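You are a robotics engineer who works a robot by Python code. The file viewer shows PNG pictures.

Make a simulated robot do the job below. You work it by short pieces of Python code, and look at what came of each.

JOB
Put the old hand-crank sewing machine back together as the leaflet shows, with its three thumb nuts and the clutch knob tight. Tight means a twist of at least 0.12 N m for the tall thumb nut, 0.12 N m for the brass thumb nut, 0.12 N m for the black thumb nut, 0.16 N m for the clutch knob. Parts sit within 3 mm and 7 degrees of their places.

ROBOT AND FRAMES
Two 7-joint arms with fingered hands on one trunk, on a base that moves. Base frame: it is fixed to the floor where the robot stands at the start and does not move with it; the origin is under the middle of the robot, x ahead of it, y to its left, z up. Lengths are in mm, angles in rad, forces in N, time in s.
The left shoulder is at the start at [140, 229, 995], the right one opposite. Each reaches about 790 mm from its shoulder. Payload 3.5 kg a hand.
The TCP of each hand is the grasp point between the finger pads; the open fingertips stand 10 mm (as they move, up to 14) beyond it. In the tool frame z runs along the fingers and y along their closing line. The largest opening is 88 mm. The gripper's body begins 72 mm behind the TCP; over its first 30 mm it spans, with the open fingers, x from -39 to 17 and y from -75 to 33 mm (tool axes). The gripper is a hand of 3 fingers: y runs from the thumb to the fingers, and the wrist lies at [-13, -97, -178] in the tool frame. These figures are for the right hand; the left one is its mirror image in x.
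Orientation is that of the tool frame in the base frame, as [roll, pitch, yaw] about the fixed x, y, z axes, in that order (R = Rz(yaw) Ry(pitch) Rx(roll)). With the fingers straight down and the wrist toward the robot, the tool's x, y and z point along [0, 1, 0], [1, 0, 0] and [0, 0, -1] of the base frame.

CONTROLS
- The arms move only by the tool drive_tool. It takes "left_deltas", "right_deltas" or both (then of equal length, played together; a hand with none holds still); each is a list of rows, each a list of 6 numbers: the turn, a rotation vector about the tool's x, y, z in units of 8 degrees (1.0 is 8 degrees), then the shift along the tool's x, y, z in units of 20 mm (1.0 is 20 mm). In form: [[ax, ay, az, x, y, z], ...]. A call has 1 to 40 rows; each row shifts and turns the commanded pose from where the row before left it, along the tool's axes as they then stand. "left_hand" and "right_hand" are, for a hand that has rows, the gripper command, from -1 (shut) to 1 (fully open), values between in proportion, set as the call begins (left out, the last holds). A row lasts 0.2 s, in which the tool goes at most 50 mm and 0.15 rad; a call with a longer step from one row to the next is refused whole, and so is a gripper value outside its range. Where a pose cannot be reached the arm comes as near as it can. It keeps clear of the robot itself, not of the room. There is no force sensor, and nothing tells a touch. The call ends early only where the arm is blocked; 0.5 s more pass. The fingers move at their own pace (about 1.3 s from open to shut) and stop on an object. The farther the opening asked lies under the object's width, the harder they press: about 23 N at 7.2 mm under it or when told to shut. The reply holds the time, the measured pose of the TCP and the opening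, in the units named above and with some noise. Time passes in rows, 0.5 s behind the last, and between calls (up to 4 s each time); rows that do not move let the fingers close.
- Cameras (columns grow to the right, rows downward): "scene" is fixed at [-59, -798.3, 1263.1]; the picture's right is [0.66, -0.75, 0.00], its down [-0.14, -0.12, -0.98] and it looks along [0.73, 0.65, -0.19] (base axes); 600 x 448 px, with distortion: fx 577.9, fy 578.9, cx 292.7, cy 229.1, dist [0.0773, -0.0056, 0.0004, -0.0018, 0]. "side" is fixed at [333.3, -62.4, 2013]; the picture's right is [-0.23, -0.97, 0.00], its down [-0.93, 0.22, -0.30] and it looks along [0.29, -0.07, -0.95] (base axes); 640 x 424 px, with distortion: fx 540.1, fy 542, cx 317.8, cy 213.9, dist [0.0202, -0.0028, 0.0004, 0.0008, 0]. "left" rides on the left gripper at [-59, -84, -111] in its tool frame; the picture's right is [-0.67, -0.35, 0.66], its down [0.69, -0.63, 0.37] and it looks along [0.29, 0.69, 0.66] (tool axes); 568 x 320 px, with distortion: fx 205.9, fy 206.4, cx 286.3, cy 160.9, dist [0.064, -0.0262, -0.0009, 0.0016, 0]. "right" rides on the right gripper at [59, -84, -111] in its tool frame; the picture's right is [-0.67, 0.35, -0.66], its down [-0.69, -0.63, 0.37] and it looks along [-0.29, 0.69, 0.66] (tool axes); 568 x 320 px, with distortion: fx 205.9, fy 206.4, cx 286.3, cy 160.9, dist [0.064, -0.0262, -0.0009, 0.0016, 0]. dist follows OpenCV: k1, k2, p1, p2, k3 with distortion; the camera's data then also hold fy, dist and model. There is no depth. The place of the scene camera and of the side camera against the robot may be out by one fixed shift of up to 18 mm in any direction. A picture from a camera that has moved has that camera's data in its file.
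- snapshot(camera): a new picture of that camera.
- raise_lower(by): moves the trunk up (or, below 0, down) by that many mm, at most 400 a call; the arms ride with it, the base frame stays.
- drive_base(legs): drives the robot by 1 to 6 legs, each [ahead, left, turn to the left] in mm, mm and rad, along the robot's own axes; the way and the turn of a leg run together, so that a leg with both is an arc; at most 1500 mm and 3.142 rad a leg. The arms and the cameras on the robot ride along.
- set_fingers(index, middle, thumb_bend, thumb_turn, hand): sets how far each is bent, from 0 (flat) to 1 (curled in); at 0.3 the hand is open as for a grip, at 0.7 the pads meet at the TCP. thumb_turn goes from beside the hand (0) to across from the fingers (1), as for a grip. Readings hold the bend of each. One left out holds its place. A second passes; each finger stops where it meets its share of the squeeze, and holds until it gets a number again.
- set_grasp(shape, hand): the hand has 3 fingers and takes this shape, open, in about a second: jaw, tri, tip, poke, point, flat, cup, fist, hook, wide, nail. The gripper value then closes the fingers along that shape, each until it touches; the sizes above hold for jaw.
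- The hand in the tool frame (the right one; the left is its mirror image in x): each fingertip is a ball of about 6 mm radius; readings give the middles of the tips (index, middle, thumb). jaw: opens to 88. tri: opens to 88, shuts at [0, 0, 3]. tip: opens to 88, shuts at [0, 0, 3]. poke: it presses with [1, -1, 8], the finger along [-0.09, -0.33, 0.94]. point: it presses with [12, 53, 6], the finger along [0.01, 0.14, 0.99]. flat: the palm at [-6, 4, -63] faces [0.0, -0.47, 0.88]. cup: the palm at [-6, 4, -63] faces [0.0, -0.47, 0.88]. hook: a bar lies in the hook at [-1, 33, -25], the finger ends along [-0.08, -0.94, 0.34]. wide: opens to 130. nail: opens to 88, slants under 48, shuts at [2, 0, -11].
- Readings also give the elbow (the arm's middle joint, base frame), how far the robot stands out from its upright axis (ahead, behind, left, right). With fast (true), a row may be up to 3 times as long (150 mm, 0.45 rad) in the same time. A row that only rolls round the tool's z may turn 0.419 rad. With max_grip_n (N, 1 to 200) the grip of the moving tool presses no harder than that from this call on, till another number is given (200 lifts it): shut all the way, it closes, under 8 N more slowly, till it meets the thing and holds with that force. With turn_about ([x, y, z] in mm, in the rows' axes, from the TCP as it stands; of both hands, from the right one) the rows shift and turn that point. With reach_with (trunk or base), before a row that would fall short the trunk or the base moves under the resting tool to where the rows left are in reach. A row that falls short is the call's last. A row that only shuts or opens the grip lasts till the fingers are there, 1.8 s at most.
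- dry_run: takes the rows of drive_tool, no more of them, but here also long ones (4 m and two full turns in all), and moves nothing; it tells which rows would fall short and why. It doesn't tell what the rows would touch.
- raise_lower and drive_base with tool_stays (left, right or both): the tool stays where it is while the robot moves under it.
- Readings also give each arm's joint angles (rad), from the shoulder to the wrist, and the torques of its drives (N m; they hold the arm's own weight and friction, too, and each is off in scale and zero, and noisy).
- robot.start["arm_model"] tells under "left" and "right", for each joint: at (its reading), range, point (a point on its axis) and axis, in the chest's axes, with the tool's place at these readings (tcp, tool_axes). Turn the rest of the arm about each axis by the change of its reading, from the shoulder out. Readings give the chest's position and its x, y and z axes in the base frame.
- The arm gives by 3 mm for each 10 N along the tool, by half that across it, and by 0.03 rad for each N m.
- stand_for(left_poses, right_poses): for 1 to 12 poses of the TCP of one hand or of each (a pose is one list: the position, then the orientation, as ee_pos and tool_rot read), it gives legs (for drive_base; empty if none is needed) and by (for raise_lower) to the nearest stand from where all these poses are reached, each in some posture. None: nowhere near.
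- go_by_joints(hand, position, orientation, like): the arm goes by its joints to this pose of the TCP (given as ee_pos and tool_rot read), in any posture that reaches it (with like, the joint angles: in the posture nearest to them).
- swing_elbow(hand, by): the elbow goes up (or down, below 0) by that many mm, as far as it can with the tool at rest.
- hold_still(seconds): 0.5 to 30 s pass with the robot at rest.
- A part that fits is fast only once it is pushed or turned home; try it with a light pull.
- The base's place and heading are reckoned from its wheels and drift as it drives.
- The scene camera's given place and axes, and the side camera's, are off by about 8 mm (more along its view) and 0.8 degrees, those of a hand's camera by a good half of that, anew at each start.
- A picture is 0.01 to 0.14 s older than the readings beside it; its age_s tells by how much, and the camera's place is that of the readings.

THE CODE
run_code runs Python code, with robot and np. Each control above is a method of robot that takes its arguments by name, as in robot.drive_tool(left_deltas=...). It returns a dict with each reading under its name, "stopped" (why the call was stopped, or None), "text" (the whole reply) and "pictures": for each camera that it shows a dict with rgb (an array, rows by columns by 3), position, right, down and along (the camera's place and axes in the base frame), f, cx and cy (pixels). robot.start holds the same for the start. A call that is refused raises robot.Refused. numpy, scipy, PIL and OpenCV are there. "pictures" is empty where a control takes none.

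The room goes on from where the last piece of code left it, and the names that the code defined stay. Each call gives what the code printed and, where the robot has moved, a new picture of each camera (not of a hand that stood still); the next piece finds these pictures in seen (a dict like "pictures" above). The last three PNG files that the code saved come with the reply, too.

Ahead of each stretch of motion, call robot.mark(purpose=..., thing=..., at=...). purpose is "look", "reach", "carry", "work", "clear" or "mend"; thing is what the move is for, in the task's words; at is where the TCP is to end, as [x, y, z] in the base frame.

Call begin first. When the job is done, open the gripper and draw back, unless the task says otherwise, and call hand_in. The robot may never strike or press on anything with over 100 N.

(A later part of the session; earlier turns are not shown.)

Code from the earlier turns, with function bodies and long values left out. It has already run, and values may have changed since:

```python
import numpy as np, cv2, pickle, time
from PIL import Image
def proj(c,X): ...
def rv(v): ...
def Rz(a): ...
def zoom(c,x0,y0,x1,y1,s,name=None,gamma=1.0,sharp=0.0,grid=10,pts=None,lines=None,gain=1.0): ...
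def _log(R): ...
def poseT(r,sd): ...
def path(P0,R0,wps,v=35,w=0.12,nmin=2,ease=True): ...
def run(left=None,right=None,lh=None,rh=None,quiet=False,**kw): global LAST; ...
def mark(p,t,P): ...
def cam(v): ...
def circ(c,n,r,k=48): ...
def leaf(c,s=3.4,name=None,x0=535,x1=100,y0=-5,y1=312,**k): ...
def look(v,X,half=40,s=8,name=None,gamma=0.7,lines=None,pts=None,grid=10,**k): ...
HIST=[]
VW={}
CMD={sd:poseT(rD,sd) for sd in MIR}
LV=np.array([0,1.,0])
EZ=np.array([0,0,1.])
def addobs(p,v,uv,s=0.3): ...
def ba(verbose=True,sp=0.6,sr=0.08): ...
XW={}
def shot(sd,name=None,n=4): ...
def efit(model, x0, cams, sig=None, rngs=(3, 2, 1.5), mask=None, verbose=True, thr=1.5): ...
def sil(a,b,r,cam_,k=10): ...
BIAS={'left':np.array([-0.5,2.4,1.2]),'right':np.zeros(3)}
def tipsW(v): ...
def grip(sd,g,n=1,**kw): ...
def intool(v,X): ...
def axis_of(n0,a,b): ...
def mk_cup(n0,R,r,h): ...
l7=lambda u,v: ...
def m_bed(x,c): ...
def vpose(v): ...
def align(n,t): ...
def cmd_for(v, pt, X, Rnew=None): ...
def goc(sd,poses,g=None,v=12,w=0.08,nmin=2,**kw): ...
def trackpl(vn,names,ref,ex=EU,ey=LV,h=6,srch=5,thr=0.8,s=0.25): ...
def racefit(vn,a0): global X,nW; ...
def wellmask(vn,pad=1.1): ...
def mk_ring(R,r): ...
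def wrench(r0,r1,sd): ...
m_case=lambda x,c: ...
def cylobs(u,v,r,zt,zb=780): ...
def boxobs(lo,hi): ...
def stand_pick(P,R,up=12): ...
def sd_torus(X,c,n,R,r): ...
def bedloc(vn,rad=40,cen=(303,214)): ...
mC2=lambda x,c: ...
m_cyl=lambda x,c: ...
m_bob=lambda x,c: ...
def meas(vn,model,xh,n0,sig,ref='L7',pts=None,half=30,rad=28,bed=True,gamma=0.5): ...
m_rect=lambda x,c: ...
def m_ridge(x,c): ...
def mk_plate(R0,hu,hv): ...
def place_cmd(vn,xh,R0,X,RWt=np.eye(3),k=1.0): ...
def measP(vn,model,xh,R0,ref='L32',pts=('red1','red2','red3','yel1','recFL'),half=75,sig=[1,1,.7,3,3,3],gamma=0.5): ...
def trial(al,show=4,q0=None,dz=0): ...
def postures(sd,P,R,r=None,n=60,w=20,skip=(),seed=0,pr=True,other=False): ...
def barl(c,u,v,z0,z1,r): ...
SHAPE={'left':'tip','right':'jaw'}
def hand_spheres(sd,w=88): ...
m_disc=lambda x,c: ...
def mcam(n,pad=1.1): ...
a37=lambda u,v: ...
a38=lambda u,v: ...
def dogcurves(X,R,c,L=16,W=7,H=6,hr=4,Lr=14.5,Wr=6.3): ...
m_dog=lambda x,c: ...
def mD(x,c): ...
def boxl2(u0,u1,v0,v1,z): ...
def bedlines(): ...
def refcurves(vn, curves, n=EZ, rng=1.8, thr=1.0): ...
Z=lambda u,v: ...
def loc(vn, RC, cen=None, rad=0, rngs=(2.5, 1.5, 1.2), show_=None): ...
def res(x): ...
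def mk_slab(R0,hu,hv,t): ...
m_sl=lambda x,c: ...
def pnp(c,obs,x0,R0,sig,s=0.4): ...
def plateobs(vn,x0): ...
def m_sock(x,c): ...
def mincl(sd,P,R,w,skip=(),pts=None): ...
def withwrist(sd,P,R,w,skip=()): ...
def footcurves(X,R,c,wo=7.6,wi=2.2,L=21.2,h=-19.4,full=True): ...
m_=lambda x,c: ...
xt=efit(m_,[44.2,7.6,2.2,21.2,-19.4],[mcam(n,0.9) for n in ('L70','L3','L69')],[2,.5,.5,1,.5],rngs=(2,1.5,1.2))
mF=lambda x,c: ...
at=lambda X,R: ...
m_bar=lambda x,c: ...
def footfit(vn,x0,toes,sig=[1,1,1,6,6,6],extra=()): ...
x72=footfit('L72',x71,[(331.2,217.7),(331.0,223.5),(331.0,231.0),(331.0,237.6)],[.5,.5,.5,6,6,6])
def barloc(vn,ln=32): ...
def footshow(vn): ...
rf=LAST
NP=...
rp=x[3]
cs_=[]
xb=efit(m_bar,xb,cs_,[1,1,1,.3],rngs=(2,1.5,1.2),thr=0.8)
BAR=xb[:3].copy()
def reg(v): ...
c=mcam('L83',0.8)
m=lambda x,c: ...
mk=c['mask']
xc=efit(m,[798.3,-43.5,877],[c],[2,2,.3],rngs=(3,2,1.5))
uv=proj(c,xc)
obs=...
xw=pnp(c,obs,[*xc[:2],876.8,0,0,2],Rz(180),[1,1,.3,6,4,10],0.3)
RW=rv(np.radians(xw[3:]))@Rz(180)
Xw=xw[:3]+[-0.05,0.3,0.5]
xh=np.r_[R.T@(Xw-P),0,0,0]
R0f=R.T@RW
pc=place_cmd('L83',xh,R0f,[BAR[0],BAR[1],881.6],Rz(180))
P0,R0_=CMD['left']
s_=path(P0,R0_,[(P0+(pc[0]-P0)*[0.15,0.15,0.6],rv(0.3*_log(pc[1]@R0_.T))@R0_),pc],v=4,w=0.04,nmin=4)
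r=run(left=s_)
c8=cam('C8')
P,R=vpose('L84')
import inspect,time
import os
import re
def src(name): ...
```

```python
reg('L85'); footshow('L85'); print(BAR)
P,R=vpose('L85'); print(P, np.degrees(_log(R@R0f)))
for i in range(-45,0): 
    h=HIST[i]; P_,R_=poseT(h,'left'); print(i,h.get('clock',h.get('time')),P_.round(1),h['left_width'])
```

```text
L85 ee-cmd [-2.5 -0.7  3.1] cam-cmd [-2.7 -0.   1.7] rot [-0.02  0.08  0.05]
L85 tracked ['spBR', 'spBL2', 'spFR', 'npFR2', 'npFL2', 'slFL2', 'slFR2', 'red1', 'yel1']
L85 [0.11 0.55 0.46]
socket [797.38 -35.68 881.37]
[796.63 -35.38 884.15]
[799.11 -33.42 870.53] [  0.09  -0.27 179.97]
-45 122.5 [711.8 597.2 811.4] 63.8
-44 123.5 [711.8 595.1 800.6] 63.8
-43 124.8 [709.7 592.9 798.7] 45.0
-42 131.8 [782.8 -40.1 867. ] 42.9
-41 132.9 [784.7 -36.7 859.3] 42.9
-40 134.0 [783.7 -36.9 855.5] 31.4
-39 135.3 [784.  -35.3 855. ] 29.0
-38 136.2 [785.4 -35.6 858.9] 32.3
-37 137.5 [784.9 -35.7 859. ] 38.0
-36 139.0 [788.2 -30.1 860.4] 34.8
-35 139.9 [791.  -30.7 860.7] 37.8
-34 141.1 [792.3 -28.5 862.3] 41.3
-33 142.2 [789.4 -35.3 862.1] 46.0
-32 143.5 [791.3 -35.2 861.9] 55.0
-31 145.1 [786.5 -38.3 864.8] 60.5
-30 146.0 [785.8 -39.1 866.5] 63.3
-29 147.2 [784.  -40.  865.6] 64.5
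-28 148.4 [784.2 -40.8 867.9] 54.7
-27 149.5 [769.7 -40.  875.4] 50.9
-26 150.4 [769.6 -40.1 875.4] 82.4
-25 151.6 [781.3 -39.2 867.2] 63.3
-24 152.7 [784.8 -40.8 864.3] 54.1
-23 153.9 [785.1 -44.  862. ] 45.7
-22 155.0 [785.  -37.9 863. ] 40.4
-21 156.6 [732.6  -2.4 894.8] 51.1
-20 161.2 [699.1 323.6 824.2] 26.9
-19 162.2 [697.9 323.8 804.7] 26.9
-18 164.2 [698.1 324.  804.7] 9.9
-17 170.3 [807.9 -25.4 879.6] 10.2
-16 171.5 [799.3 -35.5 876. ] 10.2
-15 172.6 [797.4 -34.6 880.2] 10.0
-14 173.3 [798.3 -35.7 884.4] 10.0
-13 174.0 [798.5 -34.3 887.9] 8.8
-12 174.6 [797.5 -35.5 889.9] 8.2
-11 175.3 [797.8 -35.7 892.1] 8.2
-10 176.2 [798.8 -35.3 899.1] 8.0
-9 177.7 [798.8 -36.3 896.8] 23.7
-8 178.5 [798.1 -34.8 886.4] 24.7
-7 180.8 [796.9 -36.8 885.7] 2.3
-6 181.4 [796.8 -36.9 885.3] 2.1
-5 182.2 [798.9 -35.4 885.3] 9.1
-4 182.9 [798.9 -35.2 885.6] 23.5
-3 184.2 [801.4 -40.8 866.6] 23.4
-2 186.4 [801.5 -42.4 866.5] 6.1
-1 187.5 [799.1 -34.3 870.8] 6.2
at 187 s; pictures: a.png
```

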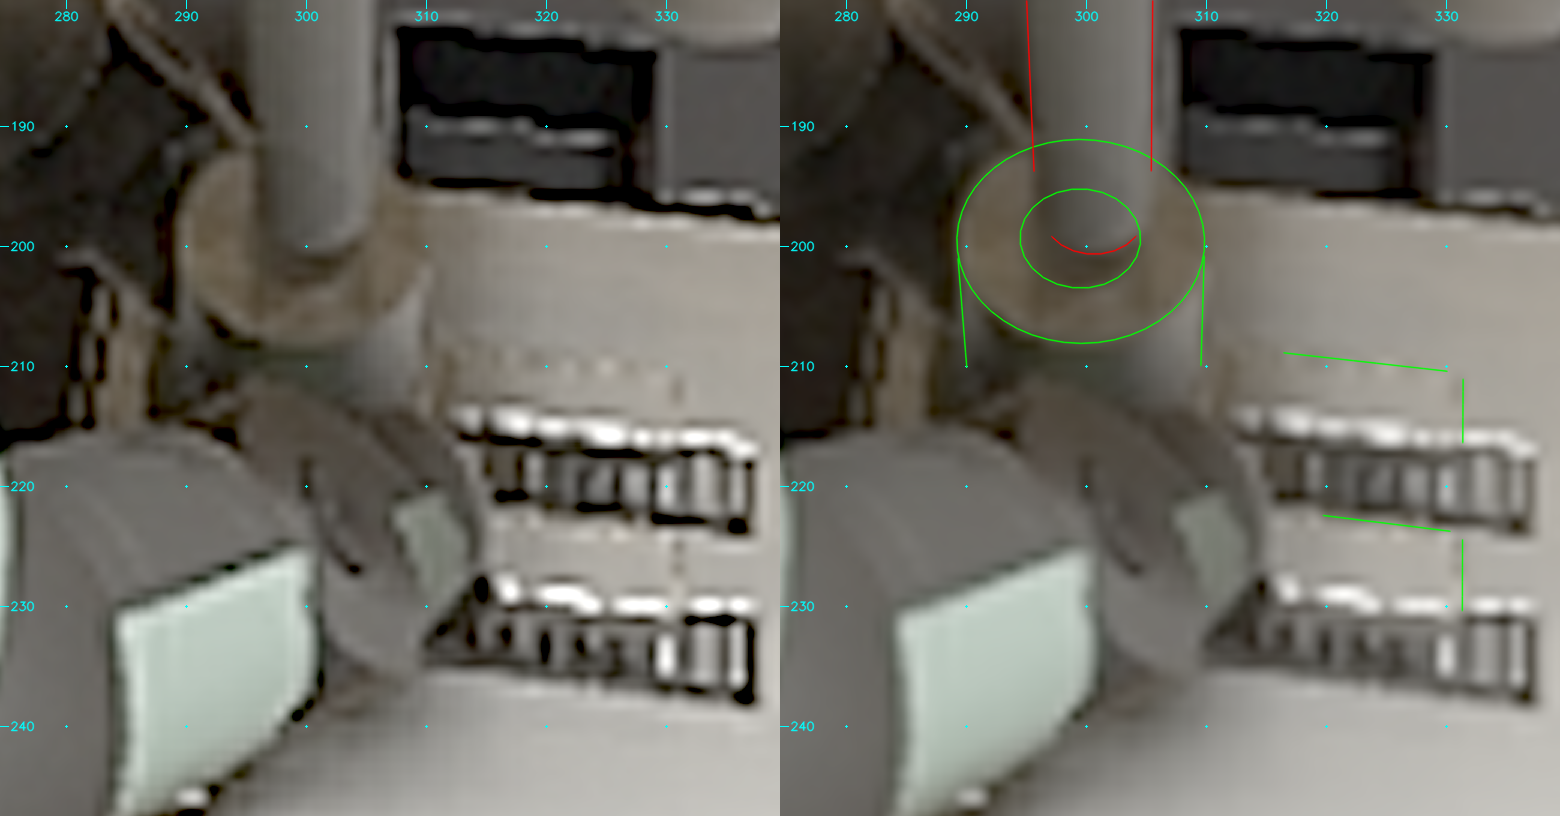

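```python
mark('work','presser foot: push the socket up onto the presser bar',(798.4,-34.3,884))
P,R=CMD['left']
r=run(left=[(P+[-0.7,0,1.5],R),(P+[-0.7,0,4.5],R),(P+[-0.7,0,7.5],R)]); print(wrench(rf,r,'left'),r['left_fingertips'])
reg('L86'); footshow('L86')
```

```text
NOTE ["left joints allow a turn about the tool's z of: [0.349, -1.92]"]
left P [798.6 -34.8 877.7] err [-2.2 -1.2  2.5] rot [0.  0.1 0.1] w 6.1 q [ 1.19  0.39 -1.13  0.96  2.4  -1.14 -0.08] elb [ 644.  294. 1070.] stop None
[-0.65  0.29 -0.29] [[-1.1, 7.7, 3.5], [7.0, -2.8, -49.0], [0.6, -8.9, 2.2]]
L86 ee-cmd [-2.2 -1.2  2.5] cam-cmd [-2.7  0.8  1.5] rot [-0.06  0.19  0.05]
L86 tracked ['spBR', 'spFR', 'npFR2', 'npFL2', 'slFL2', 'slFR2', 'yel1']
L86 [ 0.52  0.22 -0.14]
socket [797.19 -35.84 887.88]
at 188 s; pictures: scene, left, side, a.png
```

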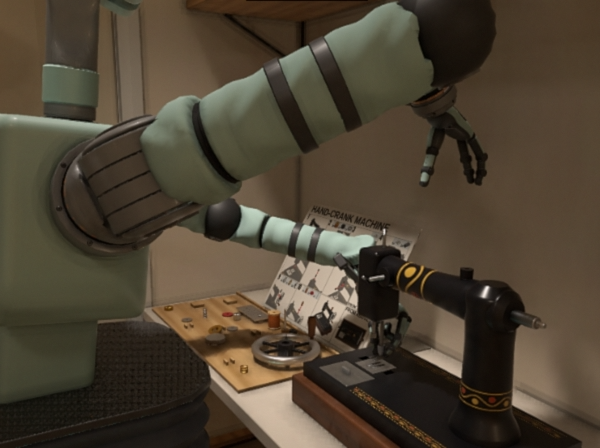

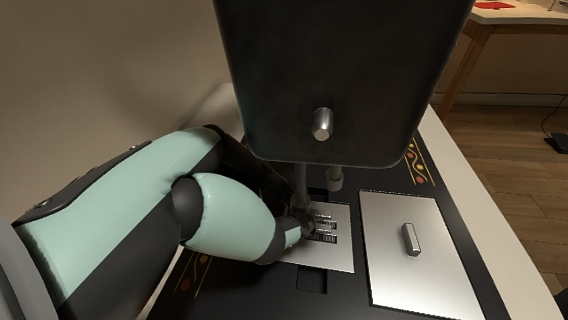

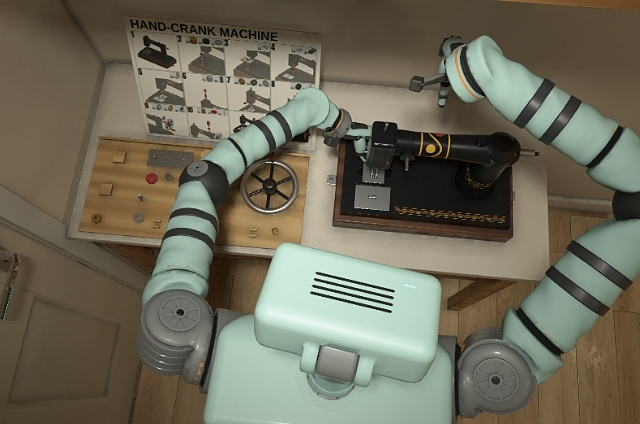

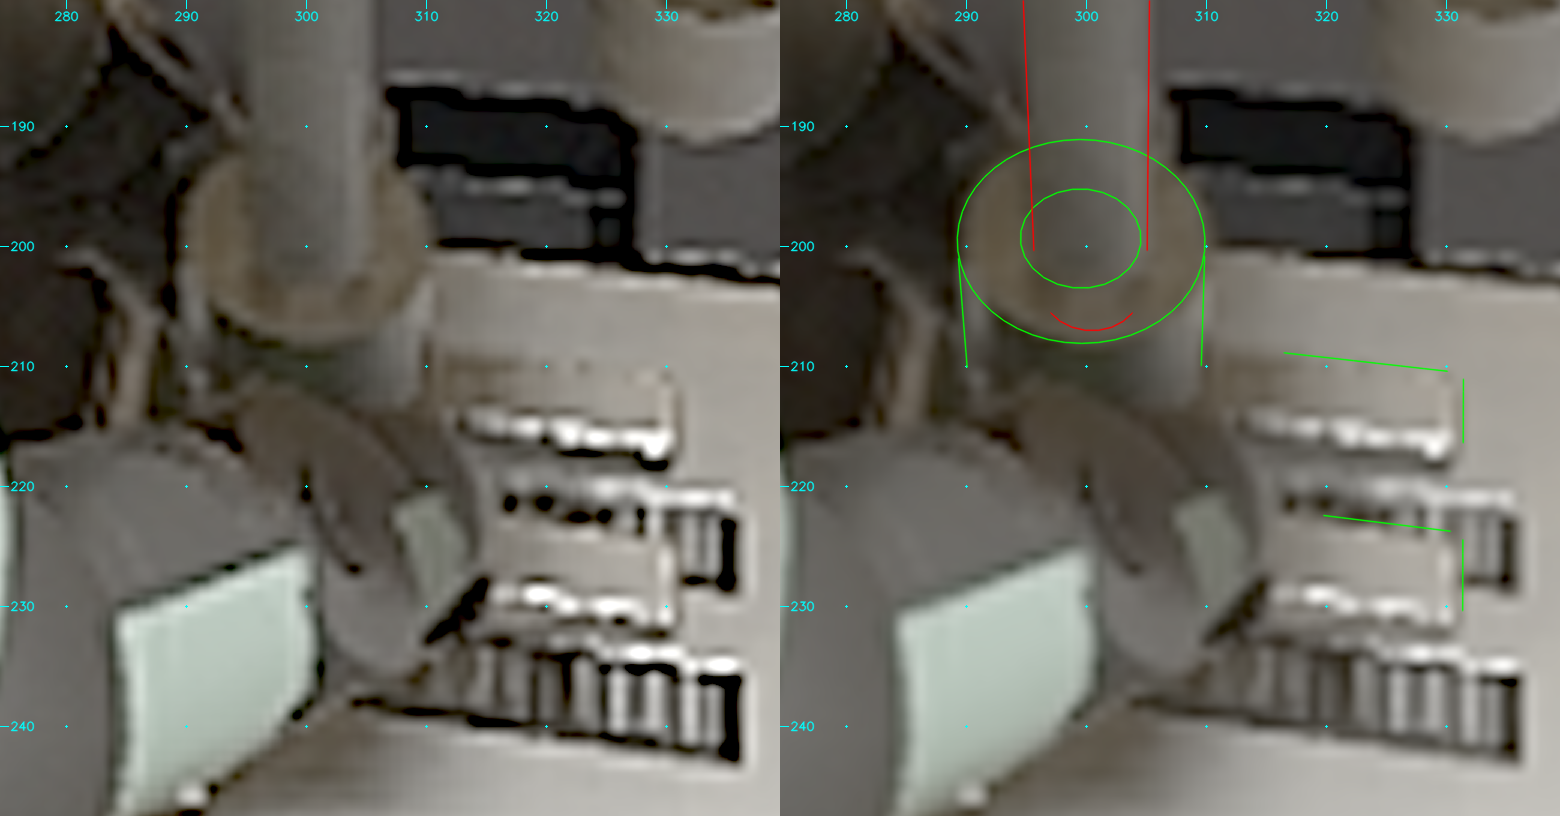

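```python
P,R=CMD['left']
r=run(left=[(P+[-0.2,0.2,5],R),(P+[-0.2,0.3,10],R),(P+[-0.2,0.3,14],R)]); print(wrench(rf,r,'left'),r['left_fingertips'])
reg('L87'); footshow('L87')
```

```text
NOTE ["left joints allow a turn about the tool's z of: [0.524, -2.094]"]
left P [796.  -34.6 883.5] err [-4.6 -1.3 -5.7] rot [ 0.3 -0.2  0.2] w 5.7 q [ 1.21  0.43 -1.17  1.04  2.41 -1.09 -0.05] elb [ 643.  304. 1077.] stop None
[ -0.72  -2.58 -20.52] [[-1.1, 9.1, 3.1], [7.0, -2.8, -49.0], [3.0, -8.4, 1.6]]
L87 ee-cmd [-4.6 -1.3 -5.7] cam-cmd [-6.1 -1.2 -6.1] rot [ 0.28 -0.08  0.07]
L87 tracked ['spBR', 'spFR', 'npFR2', 'npFL2', 'slFL2', 'red1', 'yel1']
L87 [ 0.63 -0.02  0.57]
socket [794.18 -36.89 894.67]
at 189 s; pictures: scene, left, side, a.png
```

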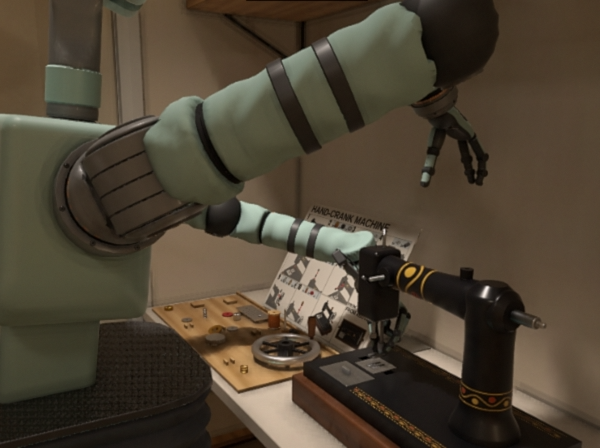

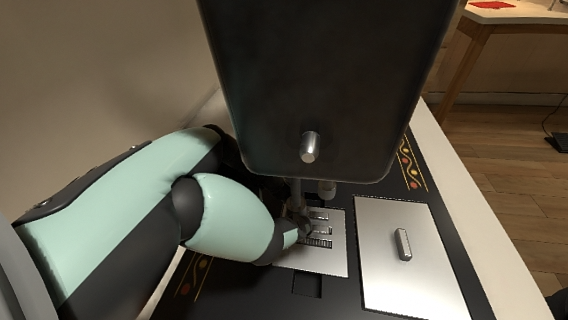

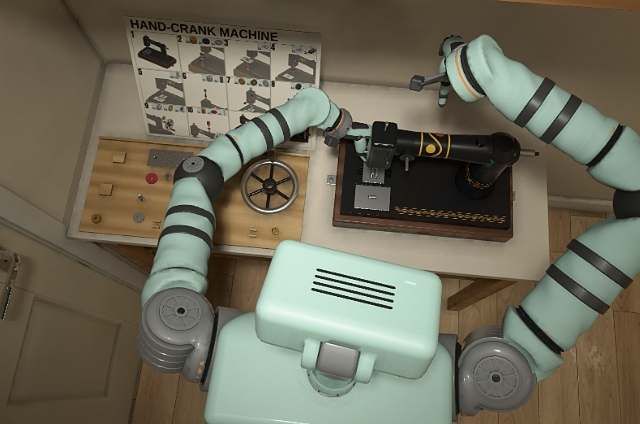

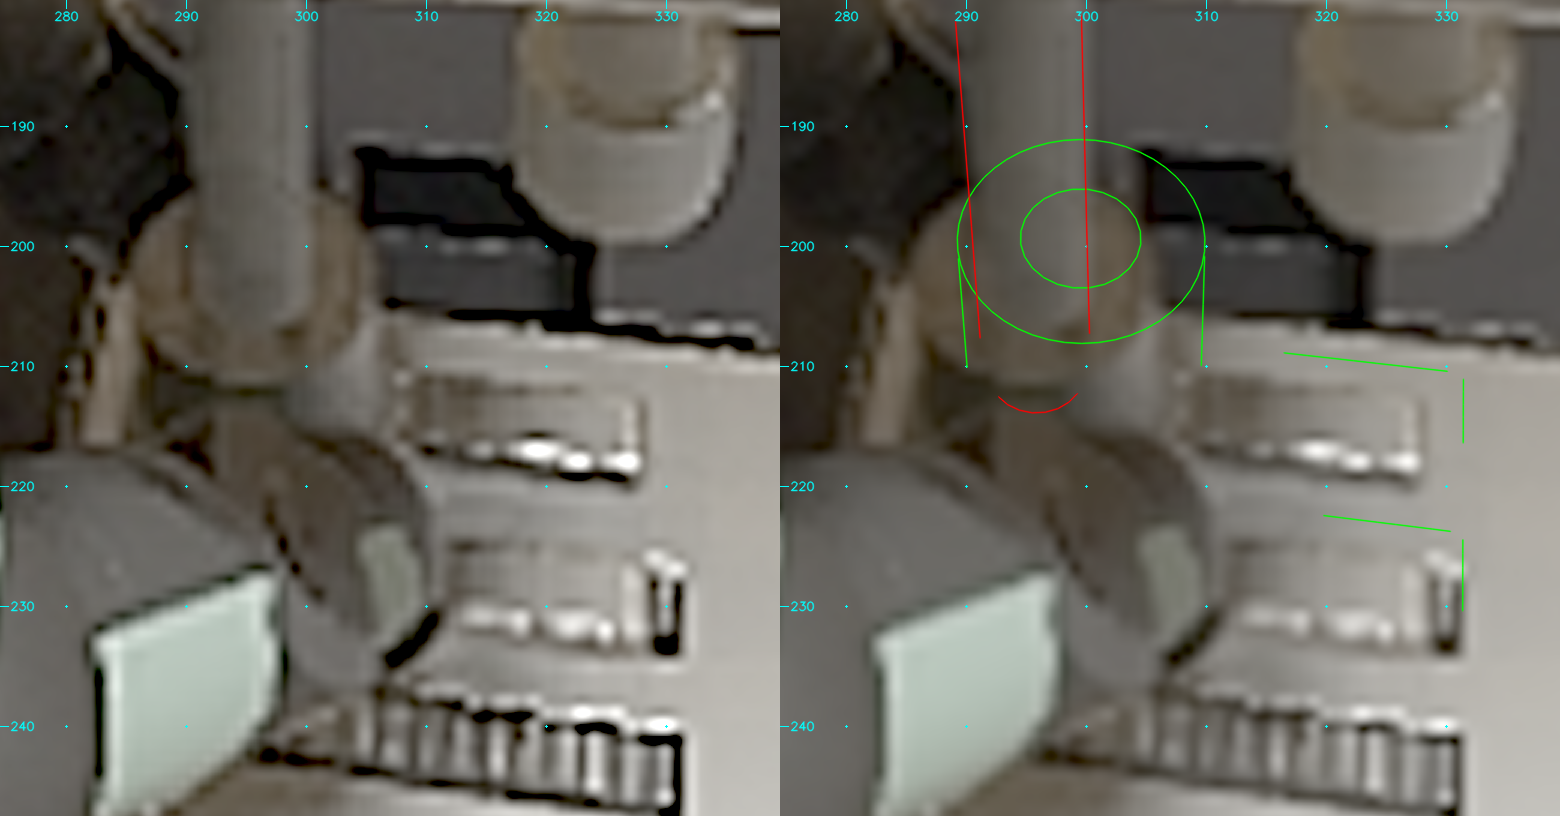

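```python
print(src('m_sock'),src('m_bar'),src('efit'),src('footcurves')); print(xb)
for vn in ['L78','L79','L80','L81','L86','L87']:
    c=cam(vn); print(vn, VW[vn]['r']['left_ee_pos'], wrench(rf,VW[vn]['r'],'left').round(1))
```

```text
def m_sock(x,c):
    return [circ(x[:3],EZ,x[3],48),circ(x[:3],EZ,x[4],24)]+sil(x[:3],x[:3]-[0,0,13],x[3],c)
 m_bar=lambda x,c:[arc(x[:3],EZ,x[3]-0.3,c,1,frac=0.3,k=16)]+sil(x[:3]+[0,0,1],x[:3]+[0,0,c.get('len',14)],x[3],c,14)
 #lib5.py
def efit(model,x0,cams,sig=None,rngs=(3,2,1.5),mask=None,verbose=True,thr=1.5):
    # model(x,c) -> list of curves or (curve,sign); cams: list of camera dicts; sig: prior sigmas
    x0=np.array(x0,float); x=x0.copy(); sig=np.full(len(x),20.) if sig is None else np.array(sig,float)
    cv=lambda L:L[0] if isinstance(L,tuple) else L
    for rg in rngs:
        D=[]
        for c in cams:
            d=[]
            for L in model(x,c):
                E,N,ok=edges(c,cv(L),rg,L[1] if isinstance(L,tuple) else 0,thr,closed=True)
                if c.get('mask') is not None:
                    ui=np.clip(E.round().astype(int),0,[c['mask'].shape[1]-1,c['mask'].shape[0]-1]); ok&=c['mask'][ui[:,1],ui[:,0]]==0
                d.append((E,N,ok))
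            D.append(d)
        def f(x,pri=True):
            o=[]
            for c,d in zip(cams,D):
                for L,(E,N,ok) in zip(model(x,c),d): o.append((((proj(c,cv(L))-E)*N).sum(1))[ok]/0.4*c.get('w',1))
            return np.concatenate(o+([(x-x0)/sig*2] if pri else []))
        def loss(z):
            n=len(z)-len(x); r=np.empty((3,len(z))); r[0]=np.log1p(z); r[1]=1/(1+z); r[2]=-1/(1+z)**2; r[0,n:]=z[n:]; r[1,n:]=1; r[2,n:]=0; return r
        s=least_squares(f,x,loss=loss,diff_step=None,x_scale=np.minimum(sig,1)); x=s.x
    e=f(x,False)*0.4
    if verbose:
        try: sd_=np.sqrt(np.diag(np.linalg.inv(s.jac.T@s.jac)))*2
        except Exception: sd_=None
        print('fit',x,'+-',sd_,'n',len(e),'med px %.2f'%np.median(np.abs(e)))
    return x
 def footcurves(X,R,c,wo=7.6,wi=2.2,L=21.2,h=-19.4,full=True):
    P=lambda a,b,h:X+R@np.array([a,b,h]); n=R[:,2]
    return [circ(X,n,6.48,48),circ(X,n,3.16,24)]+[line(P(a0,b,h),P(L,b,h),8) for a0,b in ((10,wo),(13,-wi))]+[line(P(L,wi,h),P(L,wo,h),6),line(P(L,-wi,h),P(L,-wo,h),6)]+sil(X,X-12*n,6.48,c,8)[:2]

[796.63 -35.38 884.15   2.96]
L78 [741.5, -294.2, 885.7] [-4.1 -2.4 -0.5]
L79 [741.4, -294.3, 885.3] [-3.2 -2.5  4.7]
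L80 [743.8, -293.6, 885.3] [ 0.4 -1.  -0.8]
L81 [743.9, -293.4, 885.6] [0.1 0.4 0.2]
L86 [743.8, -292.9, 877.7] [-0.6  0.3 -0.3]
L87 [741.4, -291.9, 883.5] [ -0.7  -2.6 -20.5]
at 189 s; pictures: none, as the robot has not moved
```

```python
def footfit(vn,z0,show_=True):
    c=cam(vn); c['mask']=None
    m=lambda x,c: footcurves(x[:3],rv(np.radians(x[3:6]))@Rz(180),c)+sil([x[0],x[1],x[2]+4],[x[0],x[1],x[2]+22],2.96,c,14)
    x=efit(m,[BAR[0]-0.4,BAR[1],z0,0,0,0],[c],[1,0.5,3,1,1,3],rngs=(3,2,1.5))
    if show_:
        p=proj(c,x[:3]).round()
        Image.fromarray(np.hstack([zoom(c,p[0]-22,p[1]-25,p[0]+42,p[1]+40,12,None,0.5,sharp=1),zoom(c,p[0]-22,p[1]-25,p[0]+42,p[1]+40,12,None,0.5,lines=[proj(c,l) for l in m(x,c)])])).save('a.png')
    return x
footfit('L86',888); footfit('L87',893)
shot('scene','C9',8)
Image.fromarray(np.hstack([look('C8',[790,-35,880],22,14,gamma=0.5),look('C9',[790,-35,880],22,14,gamma=0.5)])).save('b.png')
```

```text
fit [796.69 -35.48 888.54   0.15  -1.64  -2.69] +- [0.1  0.42 0.63 0.78 0.61 1.27] n 133 med px 0.24
fit [796.45 -35.22 893.11   0.08  -0.07   1.6 ] +- [0.11 0.42 0.64 0.8  0.57 1.29] n 134 med px 0.13
at 189 s; pictures: a.png, b.png
```

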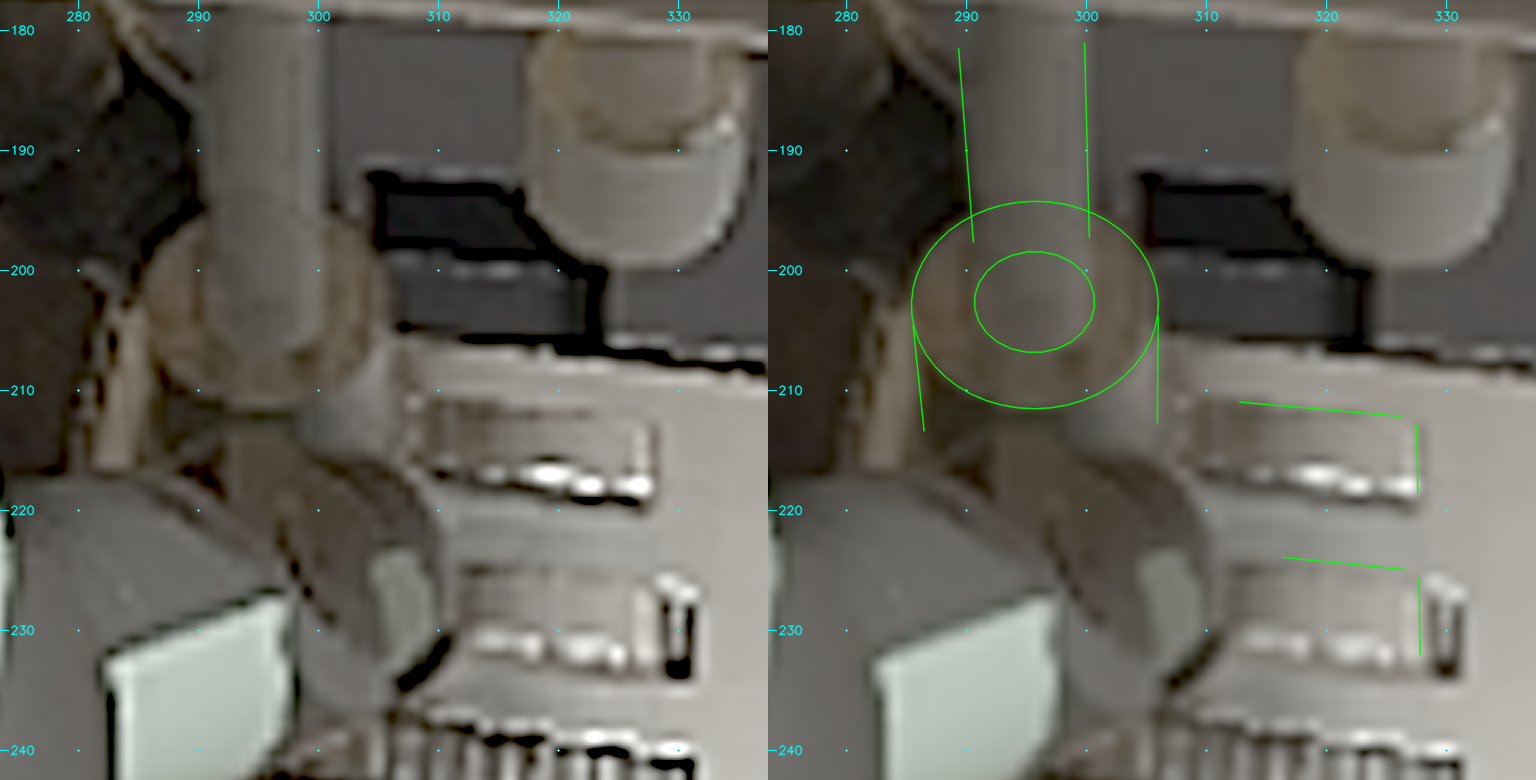

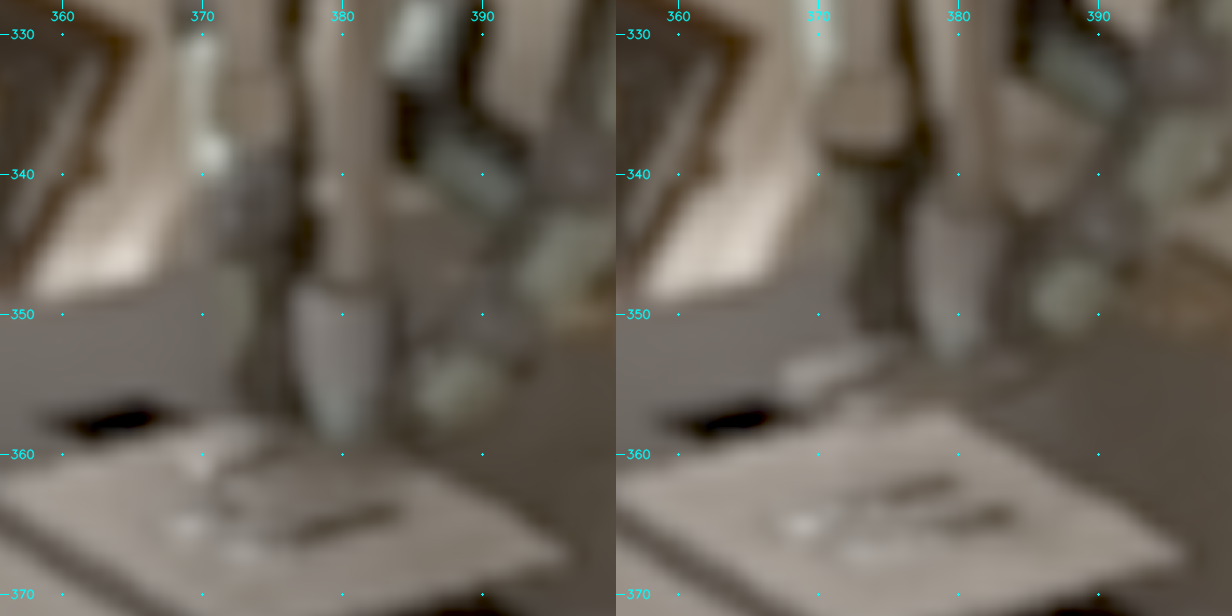

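```python
for vn in ['L72','L73','L74','L75','L76','L77']:
    P,R=vpose(vn); print(vn,P.round(1), wrench(rf,VW[vn]['r'],'left').round(1), VW[vn]['r']['left_width'])
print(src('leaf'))
print([(k,vpose(k)[0].round()) for k in VW if k[0]=='L' and k[1:].isdigit() and int(k[1:])<16 or k in('LA','LB')])
```

```text
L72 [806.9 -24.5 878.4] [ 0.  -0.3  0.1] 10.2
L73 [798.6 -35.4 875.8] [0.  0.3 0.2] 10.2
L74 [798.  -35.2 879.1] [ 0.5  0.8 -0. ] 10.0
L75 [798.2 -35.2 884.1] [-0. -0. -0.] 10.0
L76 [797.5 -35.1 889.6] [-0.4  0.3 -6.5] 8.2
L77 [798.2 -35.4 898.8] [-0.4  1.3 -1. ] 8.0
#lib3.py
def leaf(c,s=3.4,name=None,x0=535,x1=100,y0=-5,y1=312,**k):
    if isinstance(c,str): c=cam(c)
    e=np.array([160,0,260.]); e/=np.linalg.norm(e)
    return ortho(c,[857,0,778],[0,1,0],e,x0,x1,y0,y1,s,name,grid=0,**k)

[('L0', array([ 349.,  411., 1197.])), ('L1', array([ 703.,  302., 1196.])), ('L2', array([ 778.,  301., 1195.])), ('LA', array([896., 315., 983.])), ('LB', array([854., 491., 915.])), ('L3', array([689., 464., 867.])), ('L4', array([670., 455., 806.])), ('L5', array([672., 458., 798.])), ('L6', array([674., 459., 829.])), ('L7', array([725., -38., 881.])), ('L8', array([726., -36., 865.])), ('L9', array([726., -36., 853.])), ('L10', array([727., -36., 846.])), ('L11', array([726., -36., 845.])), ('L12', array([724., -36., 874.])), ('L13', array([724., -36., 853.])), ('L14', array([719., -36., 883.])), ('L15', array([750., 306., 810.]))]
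at 189 s; pictures: none, as the robot has not moved
```

```python
print(footfit('L76',892,False), footfit('L77',893,False))
a=leaf('LA',4.2,'a.png',gamma=0.8,sharp=0.8); b=leaf('LB',4.2,'b.png',gamma=0.8,sharp=0.8); print(a.shape)
```

```text
fit [796.53 -35.28 892.96  -0.03   0.38   0.52] +- [0.1  0.42 0.64 0.77 0.5  1.06] n 136 med px 0.13
fit [796.45 -35.21 892.68  -0.22   0.09   0.76] +- [0.13 0.43 0.77 0.77 0.57 1.11] n 121 med px 0.26
[796.53 -35.28 892.96  -0.03   0.38   0.52] [796.45 -35.21 892.68  -0.22   0.09   0.76]
(1331, 1827, 3)
at 189 s; pictures: a.png, b.png
```

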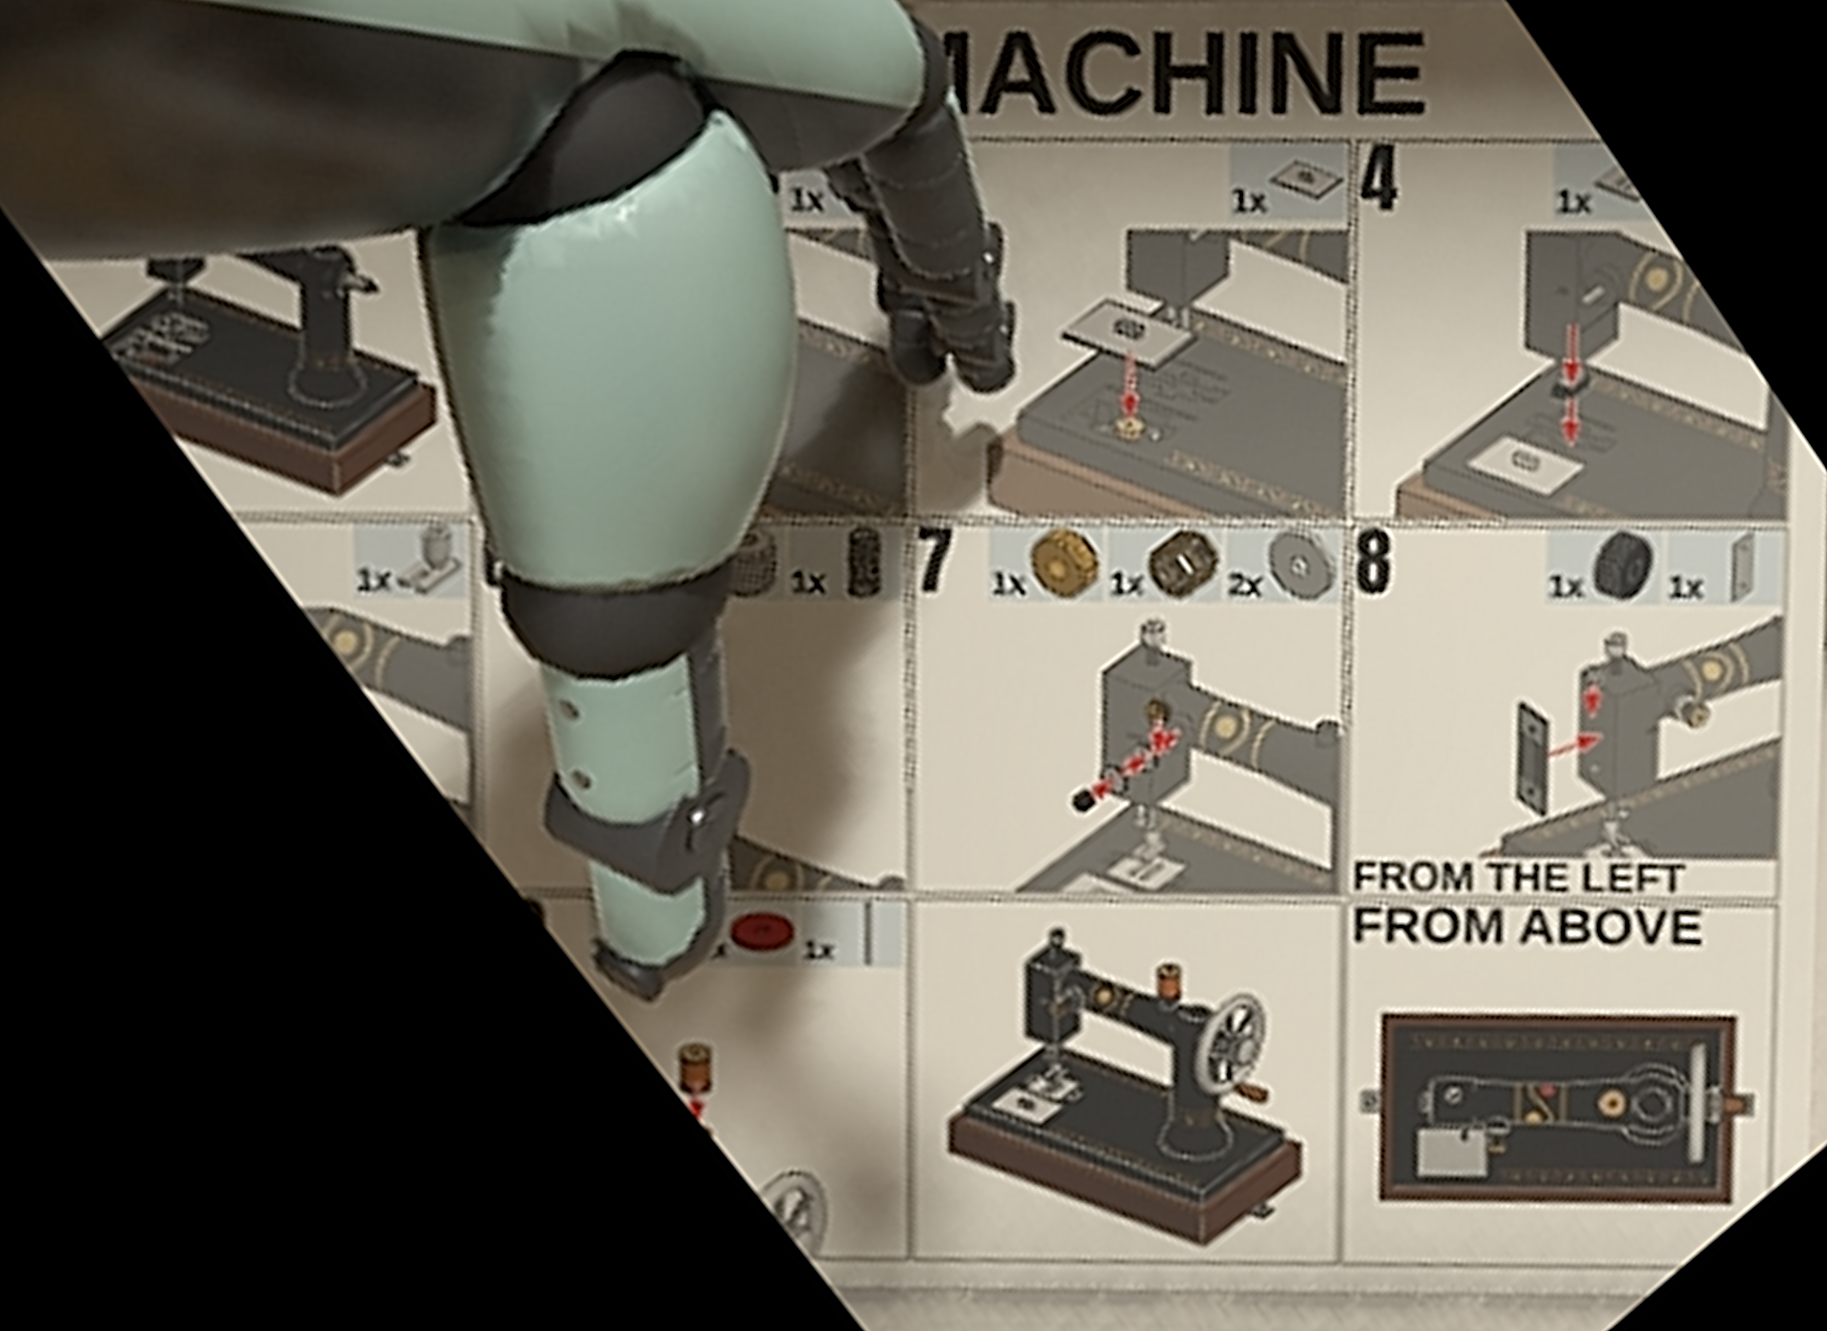

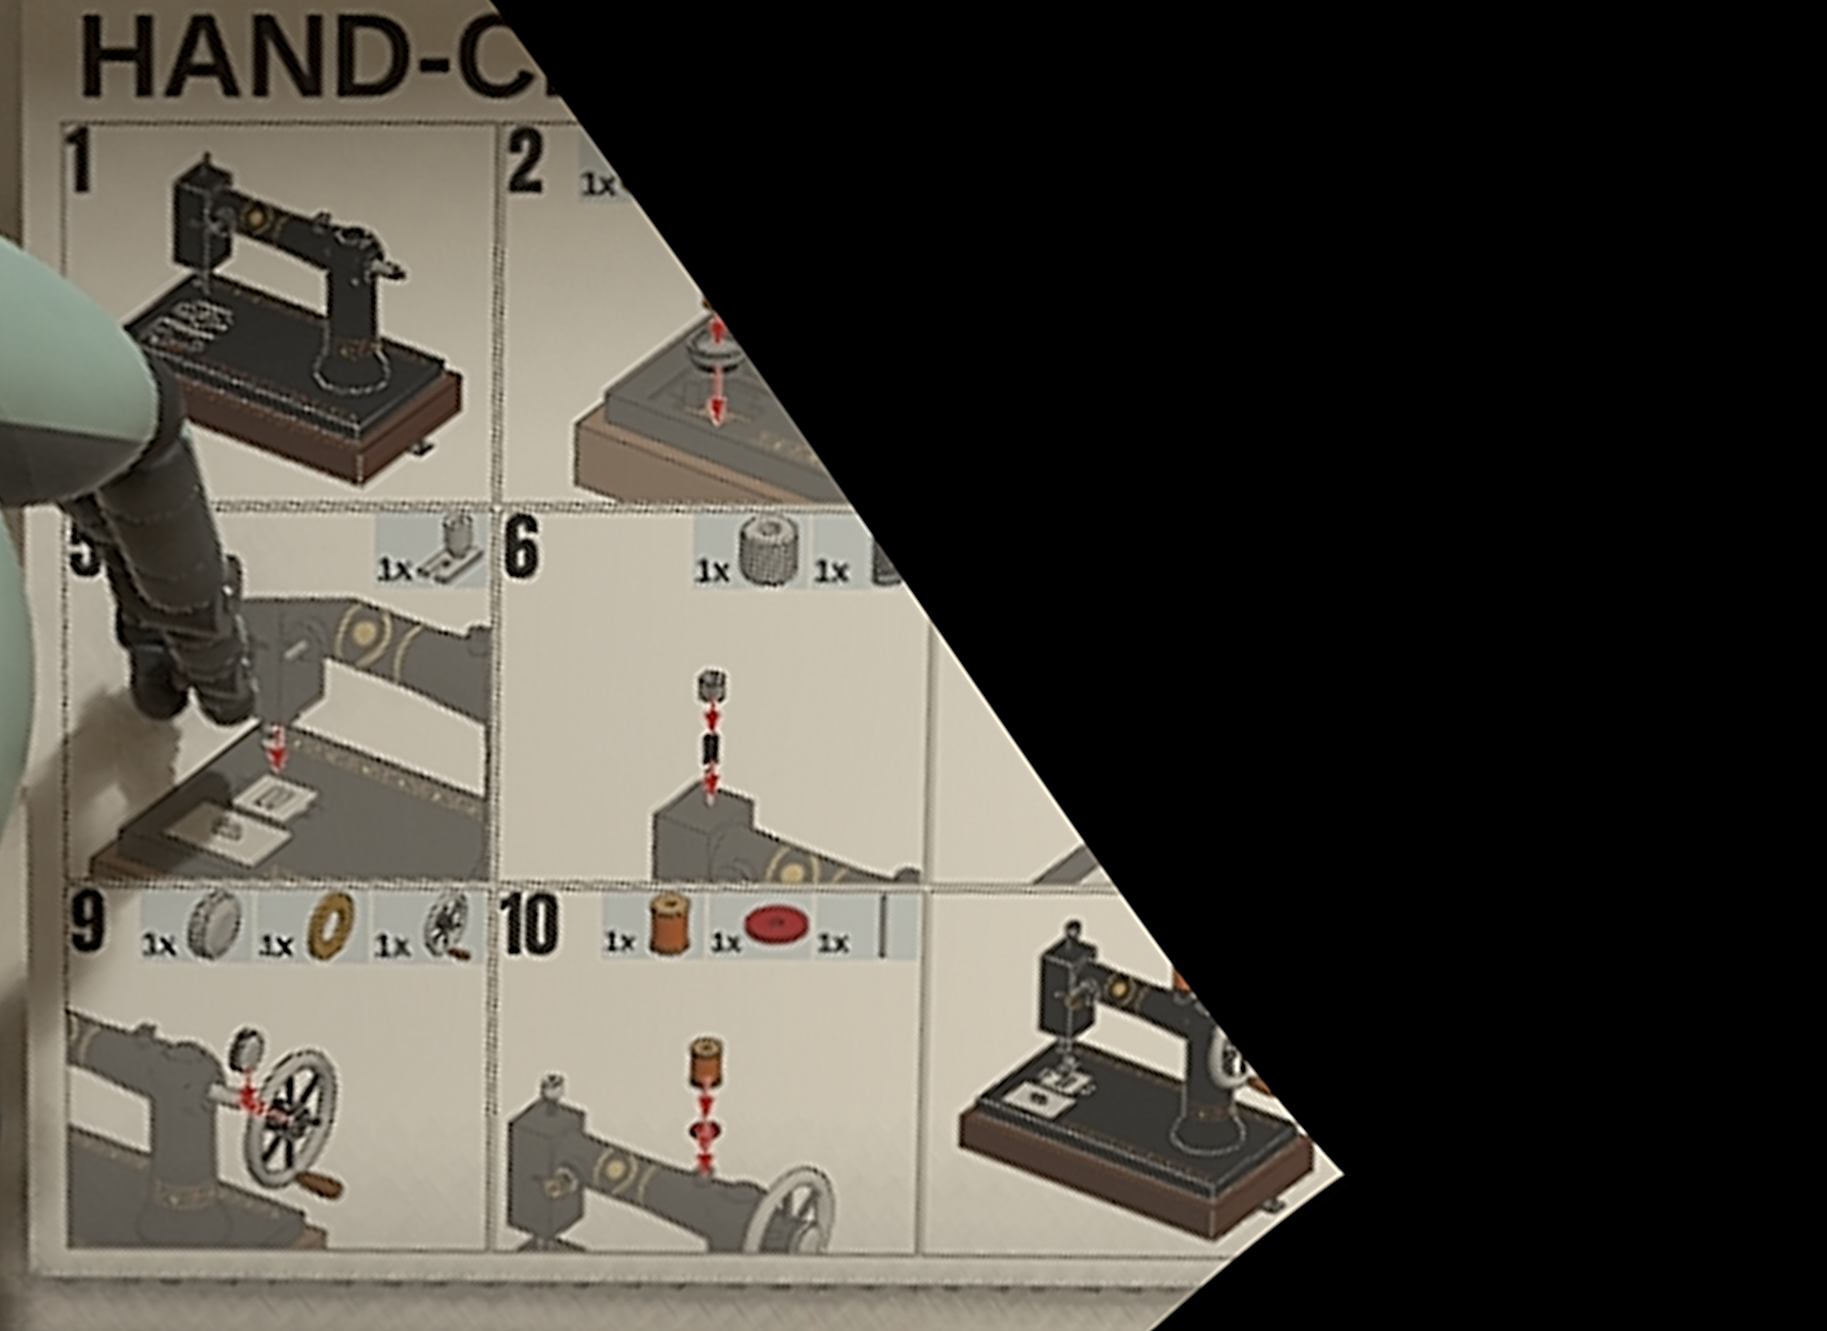

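```python
mark('work','presser foot: check it with a light pull',(798.4,-34.6,881))
P,R=CMD['left']
r=run(left=[(P+[0,0,-6],R),(P+[0,0,-11.5],R)]); print(wrench(rf,r,'left'),r['left_fingertips'])
reg('L88'); footfit('L88',892)
```

```text
NOTE ["left joints allow a turn about the tool's z of: [0.349, -1.92]"]
left P [798.4 -34.1 882.8] err [-2.2 -0.8  5.1] rot [-0.1 -0.3  0.2] w 5.7 q [ 1.21  0.41 -1.16  0.99  2.42 -1.11 -0.08] elb [ 643.  299. 1077.] stop None
[-2.67 -0.95 -0.56] [[-1.1, 9.1, 3.1], [7.0, -2.8, -49.0], [0.0, -8.5, 1.7]]
L88 ee-cmd [-2.2 -0.8  5.1] cam-cmd [-3.  -1.3  3.8] rot [-0.12 -0.21  0.11]
L88 tracked ['spBR', 'spFR', 'npFR2', 'npFL2', 'slFL2', 'slFR2', 'red1', 'yel1']
L88 [-0.33  0.48 -0.69]
fit [796.6  -35.26 893.04  -0.02   0.95   0.78] +- [0.1  0.43 0.62 0.8  0.84 1.46] n 136 med px 0.14
at 190 s; pictures: scene, side, a.png
```

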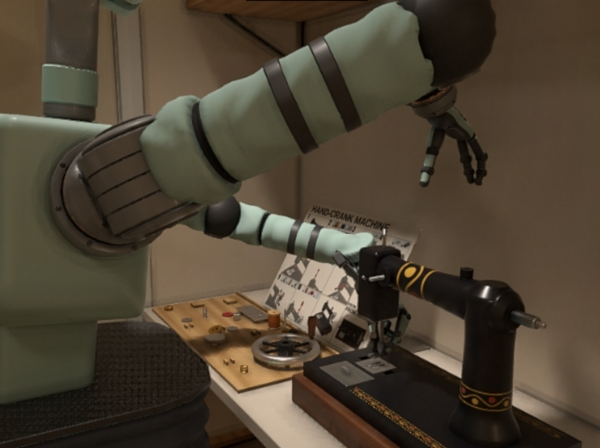

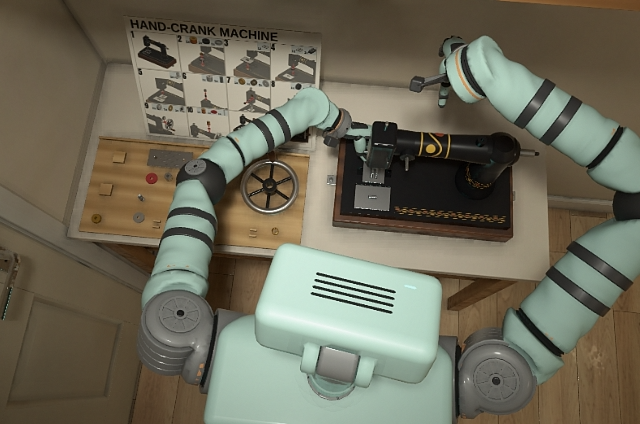

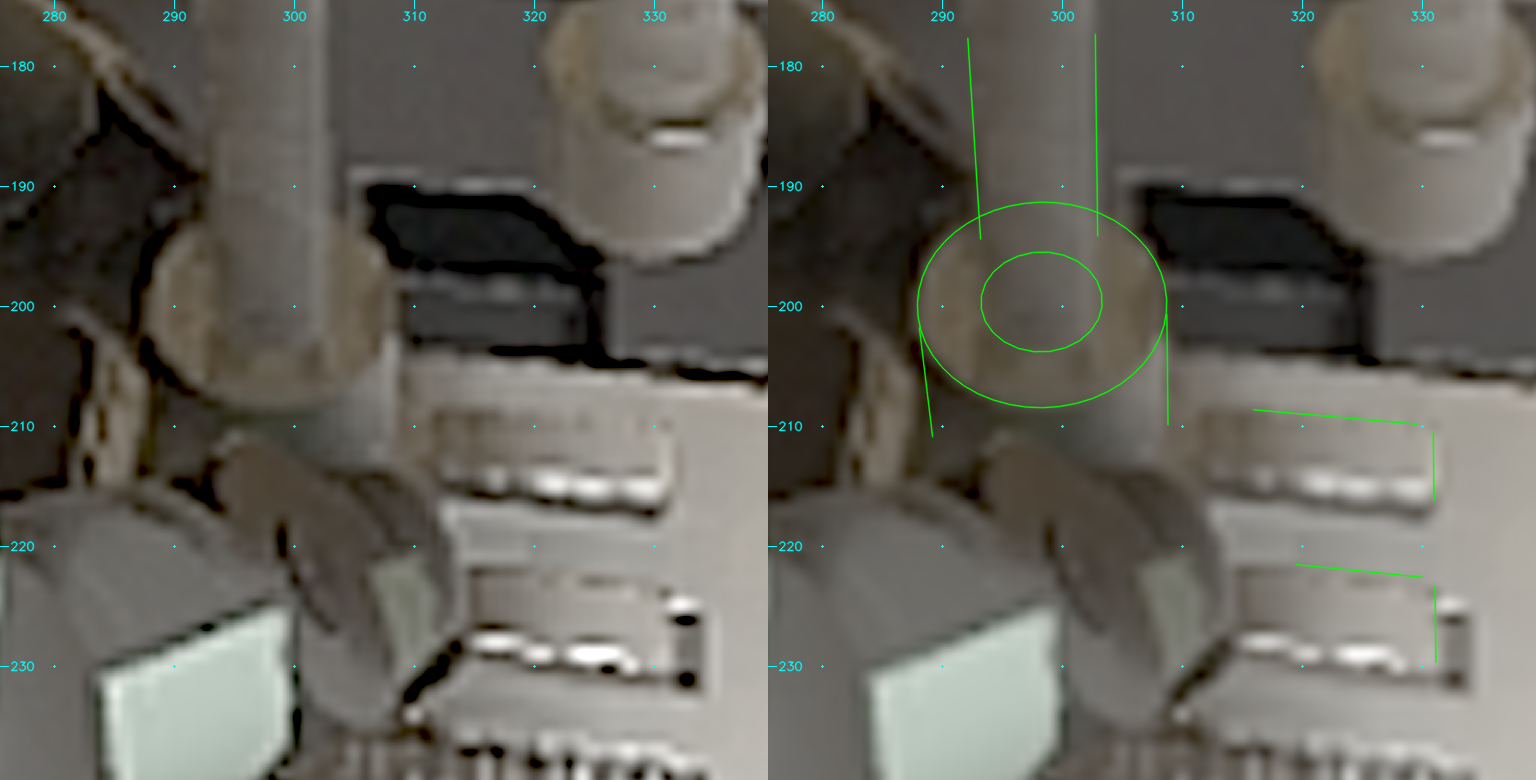

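```python
P,R=CMD['left']
r=run(left=[(P+[0,0,-2.5],R)]); print(wrench(rf,r,'left'),r['left_fingertips'])
reg('L89'); footfit('L89',892)
```

```text
NOTE ["left joints allow a turn about the tool's z of: [0.349, -1.92]"]
left P [798.3 -33.8 882.5] err [-2.3 -0.5  7.3] rot [-0.1 -0.3  0.2] w 5.1 q [ 1.21  0.4  -1.16  0.99  2.42 -1.12 -0.08] elb [ 641.  300. 1074.] stop None
[-1.58 -1.33  5.34] [[-1.1, 9.1, 3.1], [7.0, -2.8, -49.0], [0.0, -8.5, 1.7]]
L89 ee-cmd [-2.3 -0.5  7.3] cam-cmd [-3.2 -1.   6. ] rot [-0.16 -0.21  0.15]
L89 tracked ['spFR', 'npFR2', 'npFL2', 'slFL2', 'red1', 'yel1']
L89 [-0.27  0.42 -0.56]
fit [796.65 -35.3  893.08  -0.21   0.64  -0.54] +- [0.09 0.42 0.61 0.8  0.66 1.43] n 134 med px 0.14
at 191 s; pictures: scene, side, a.png
```

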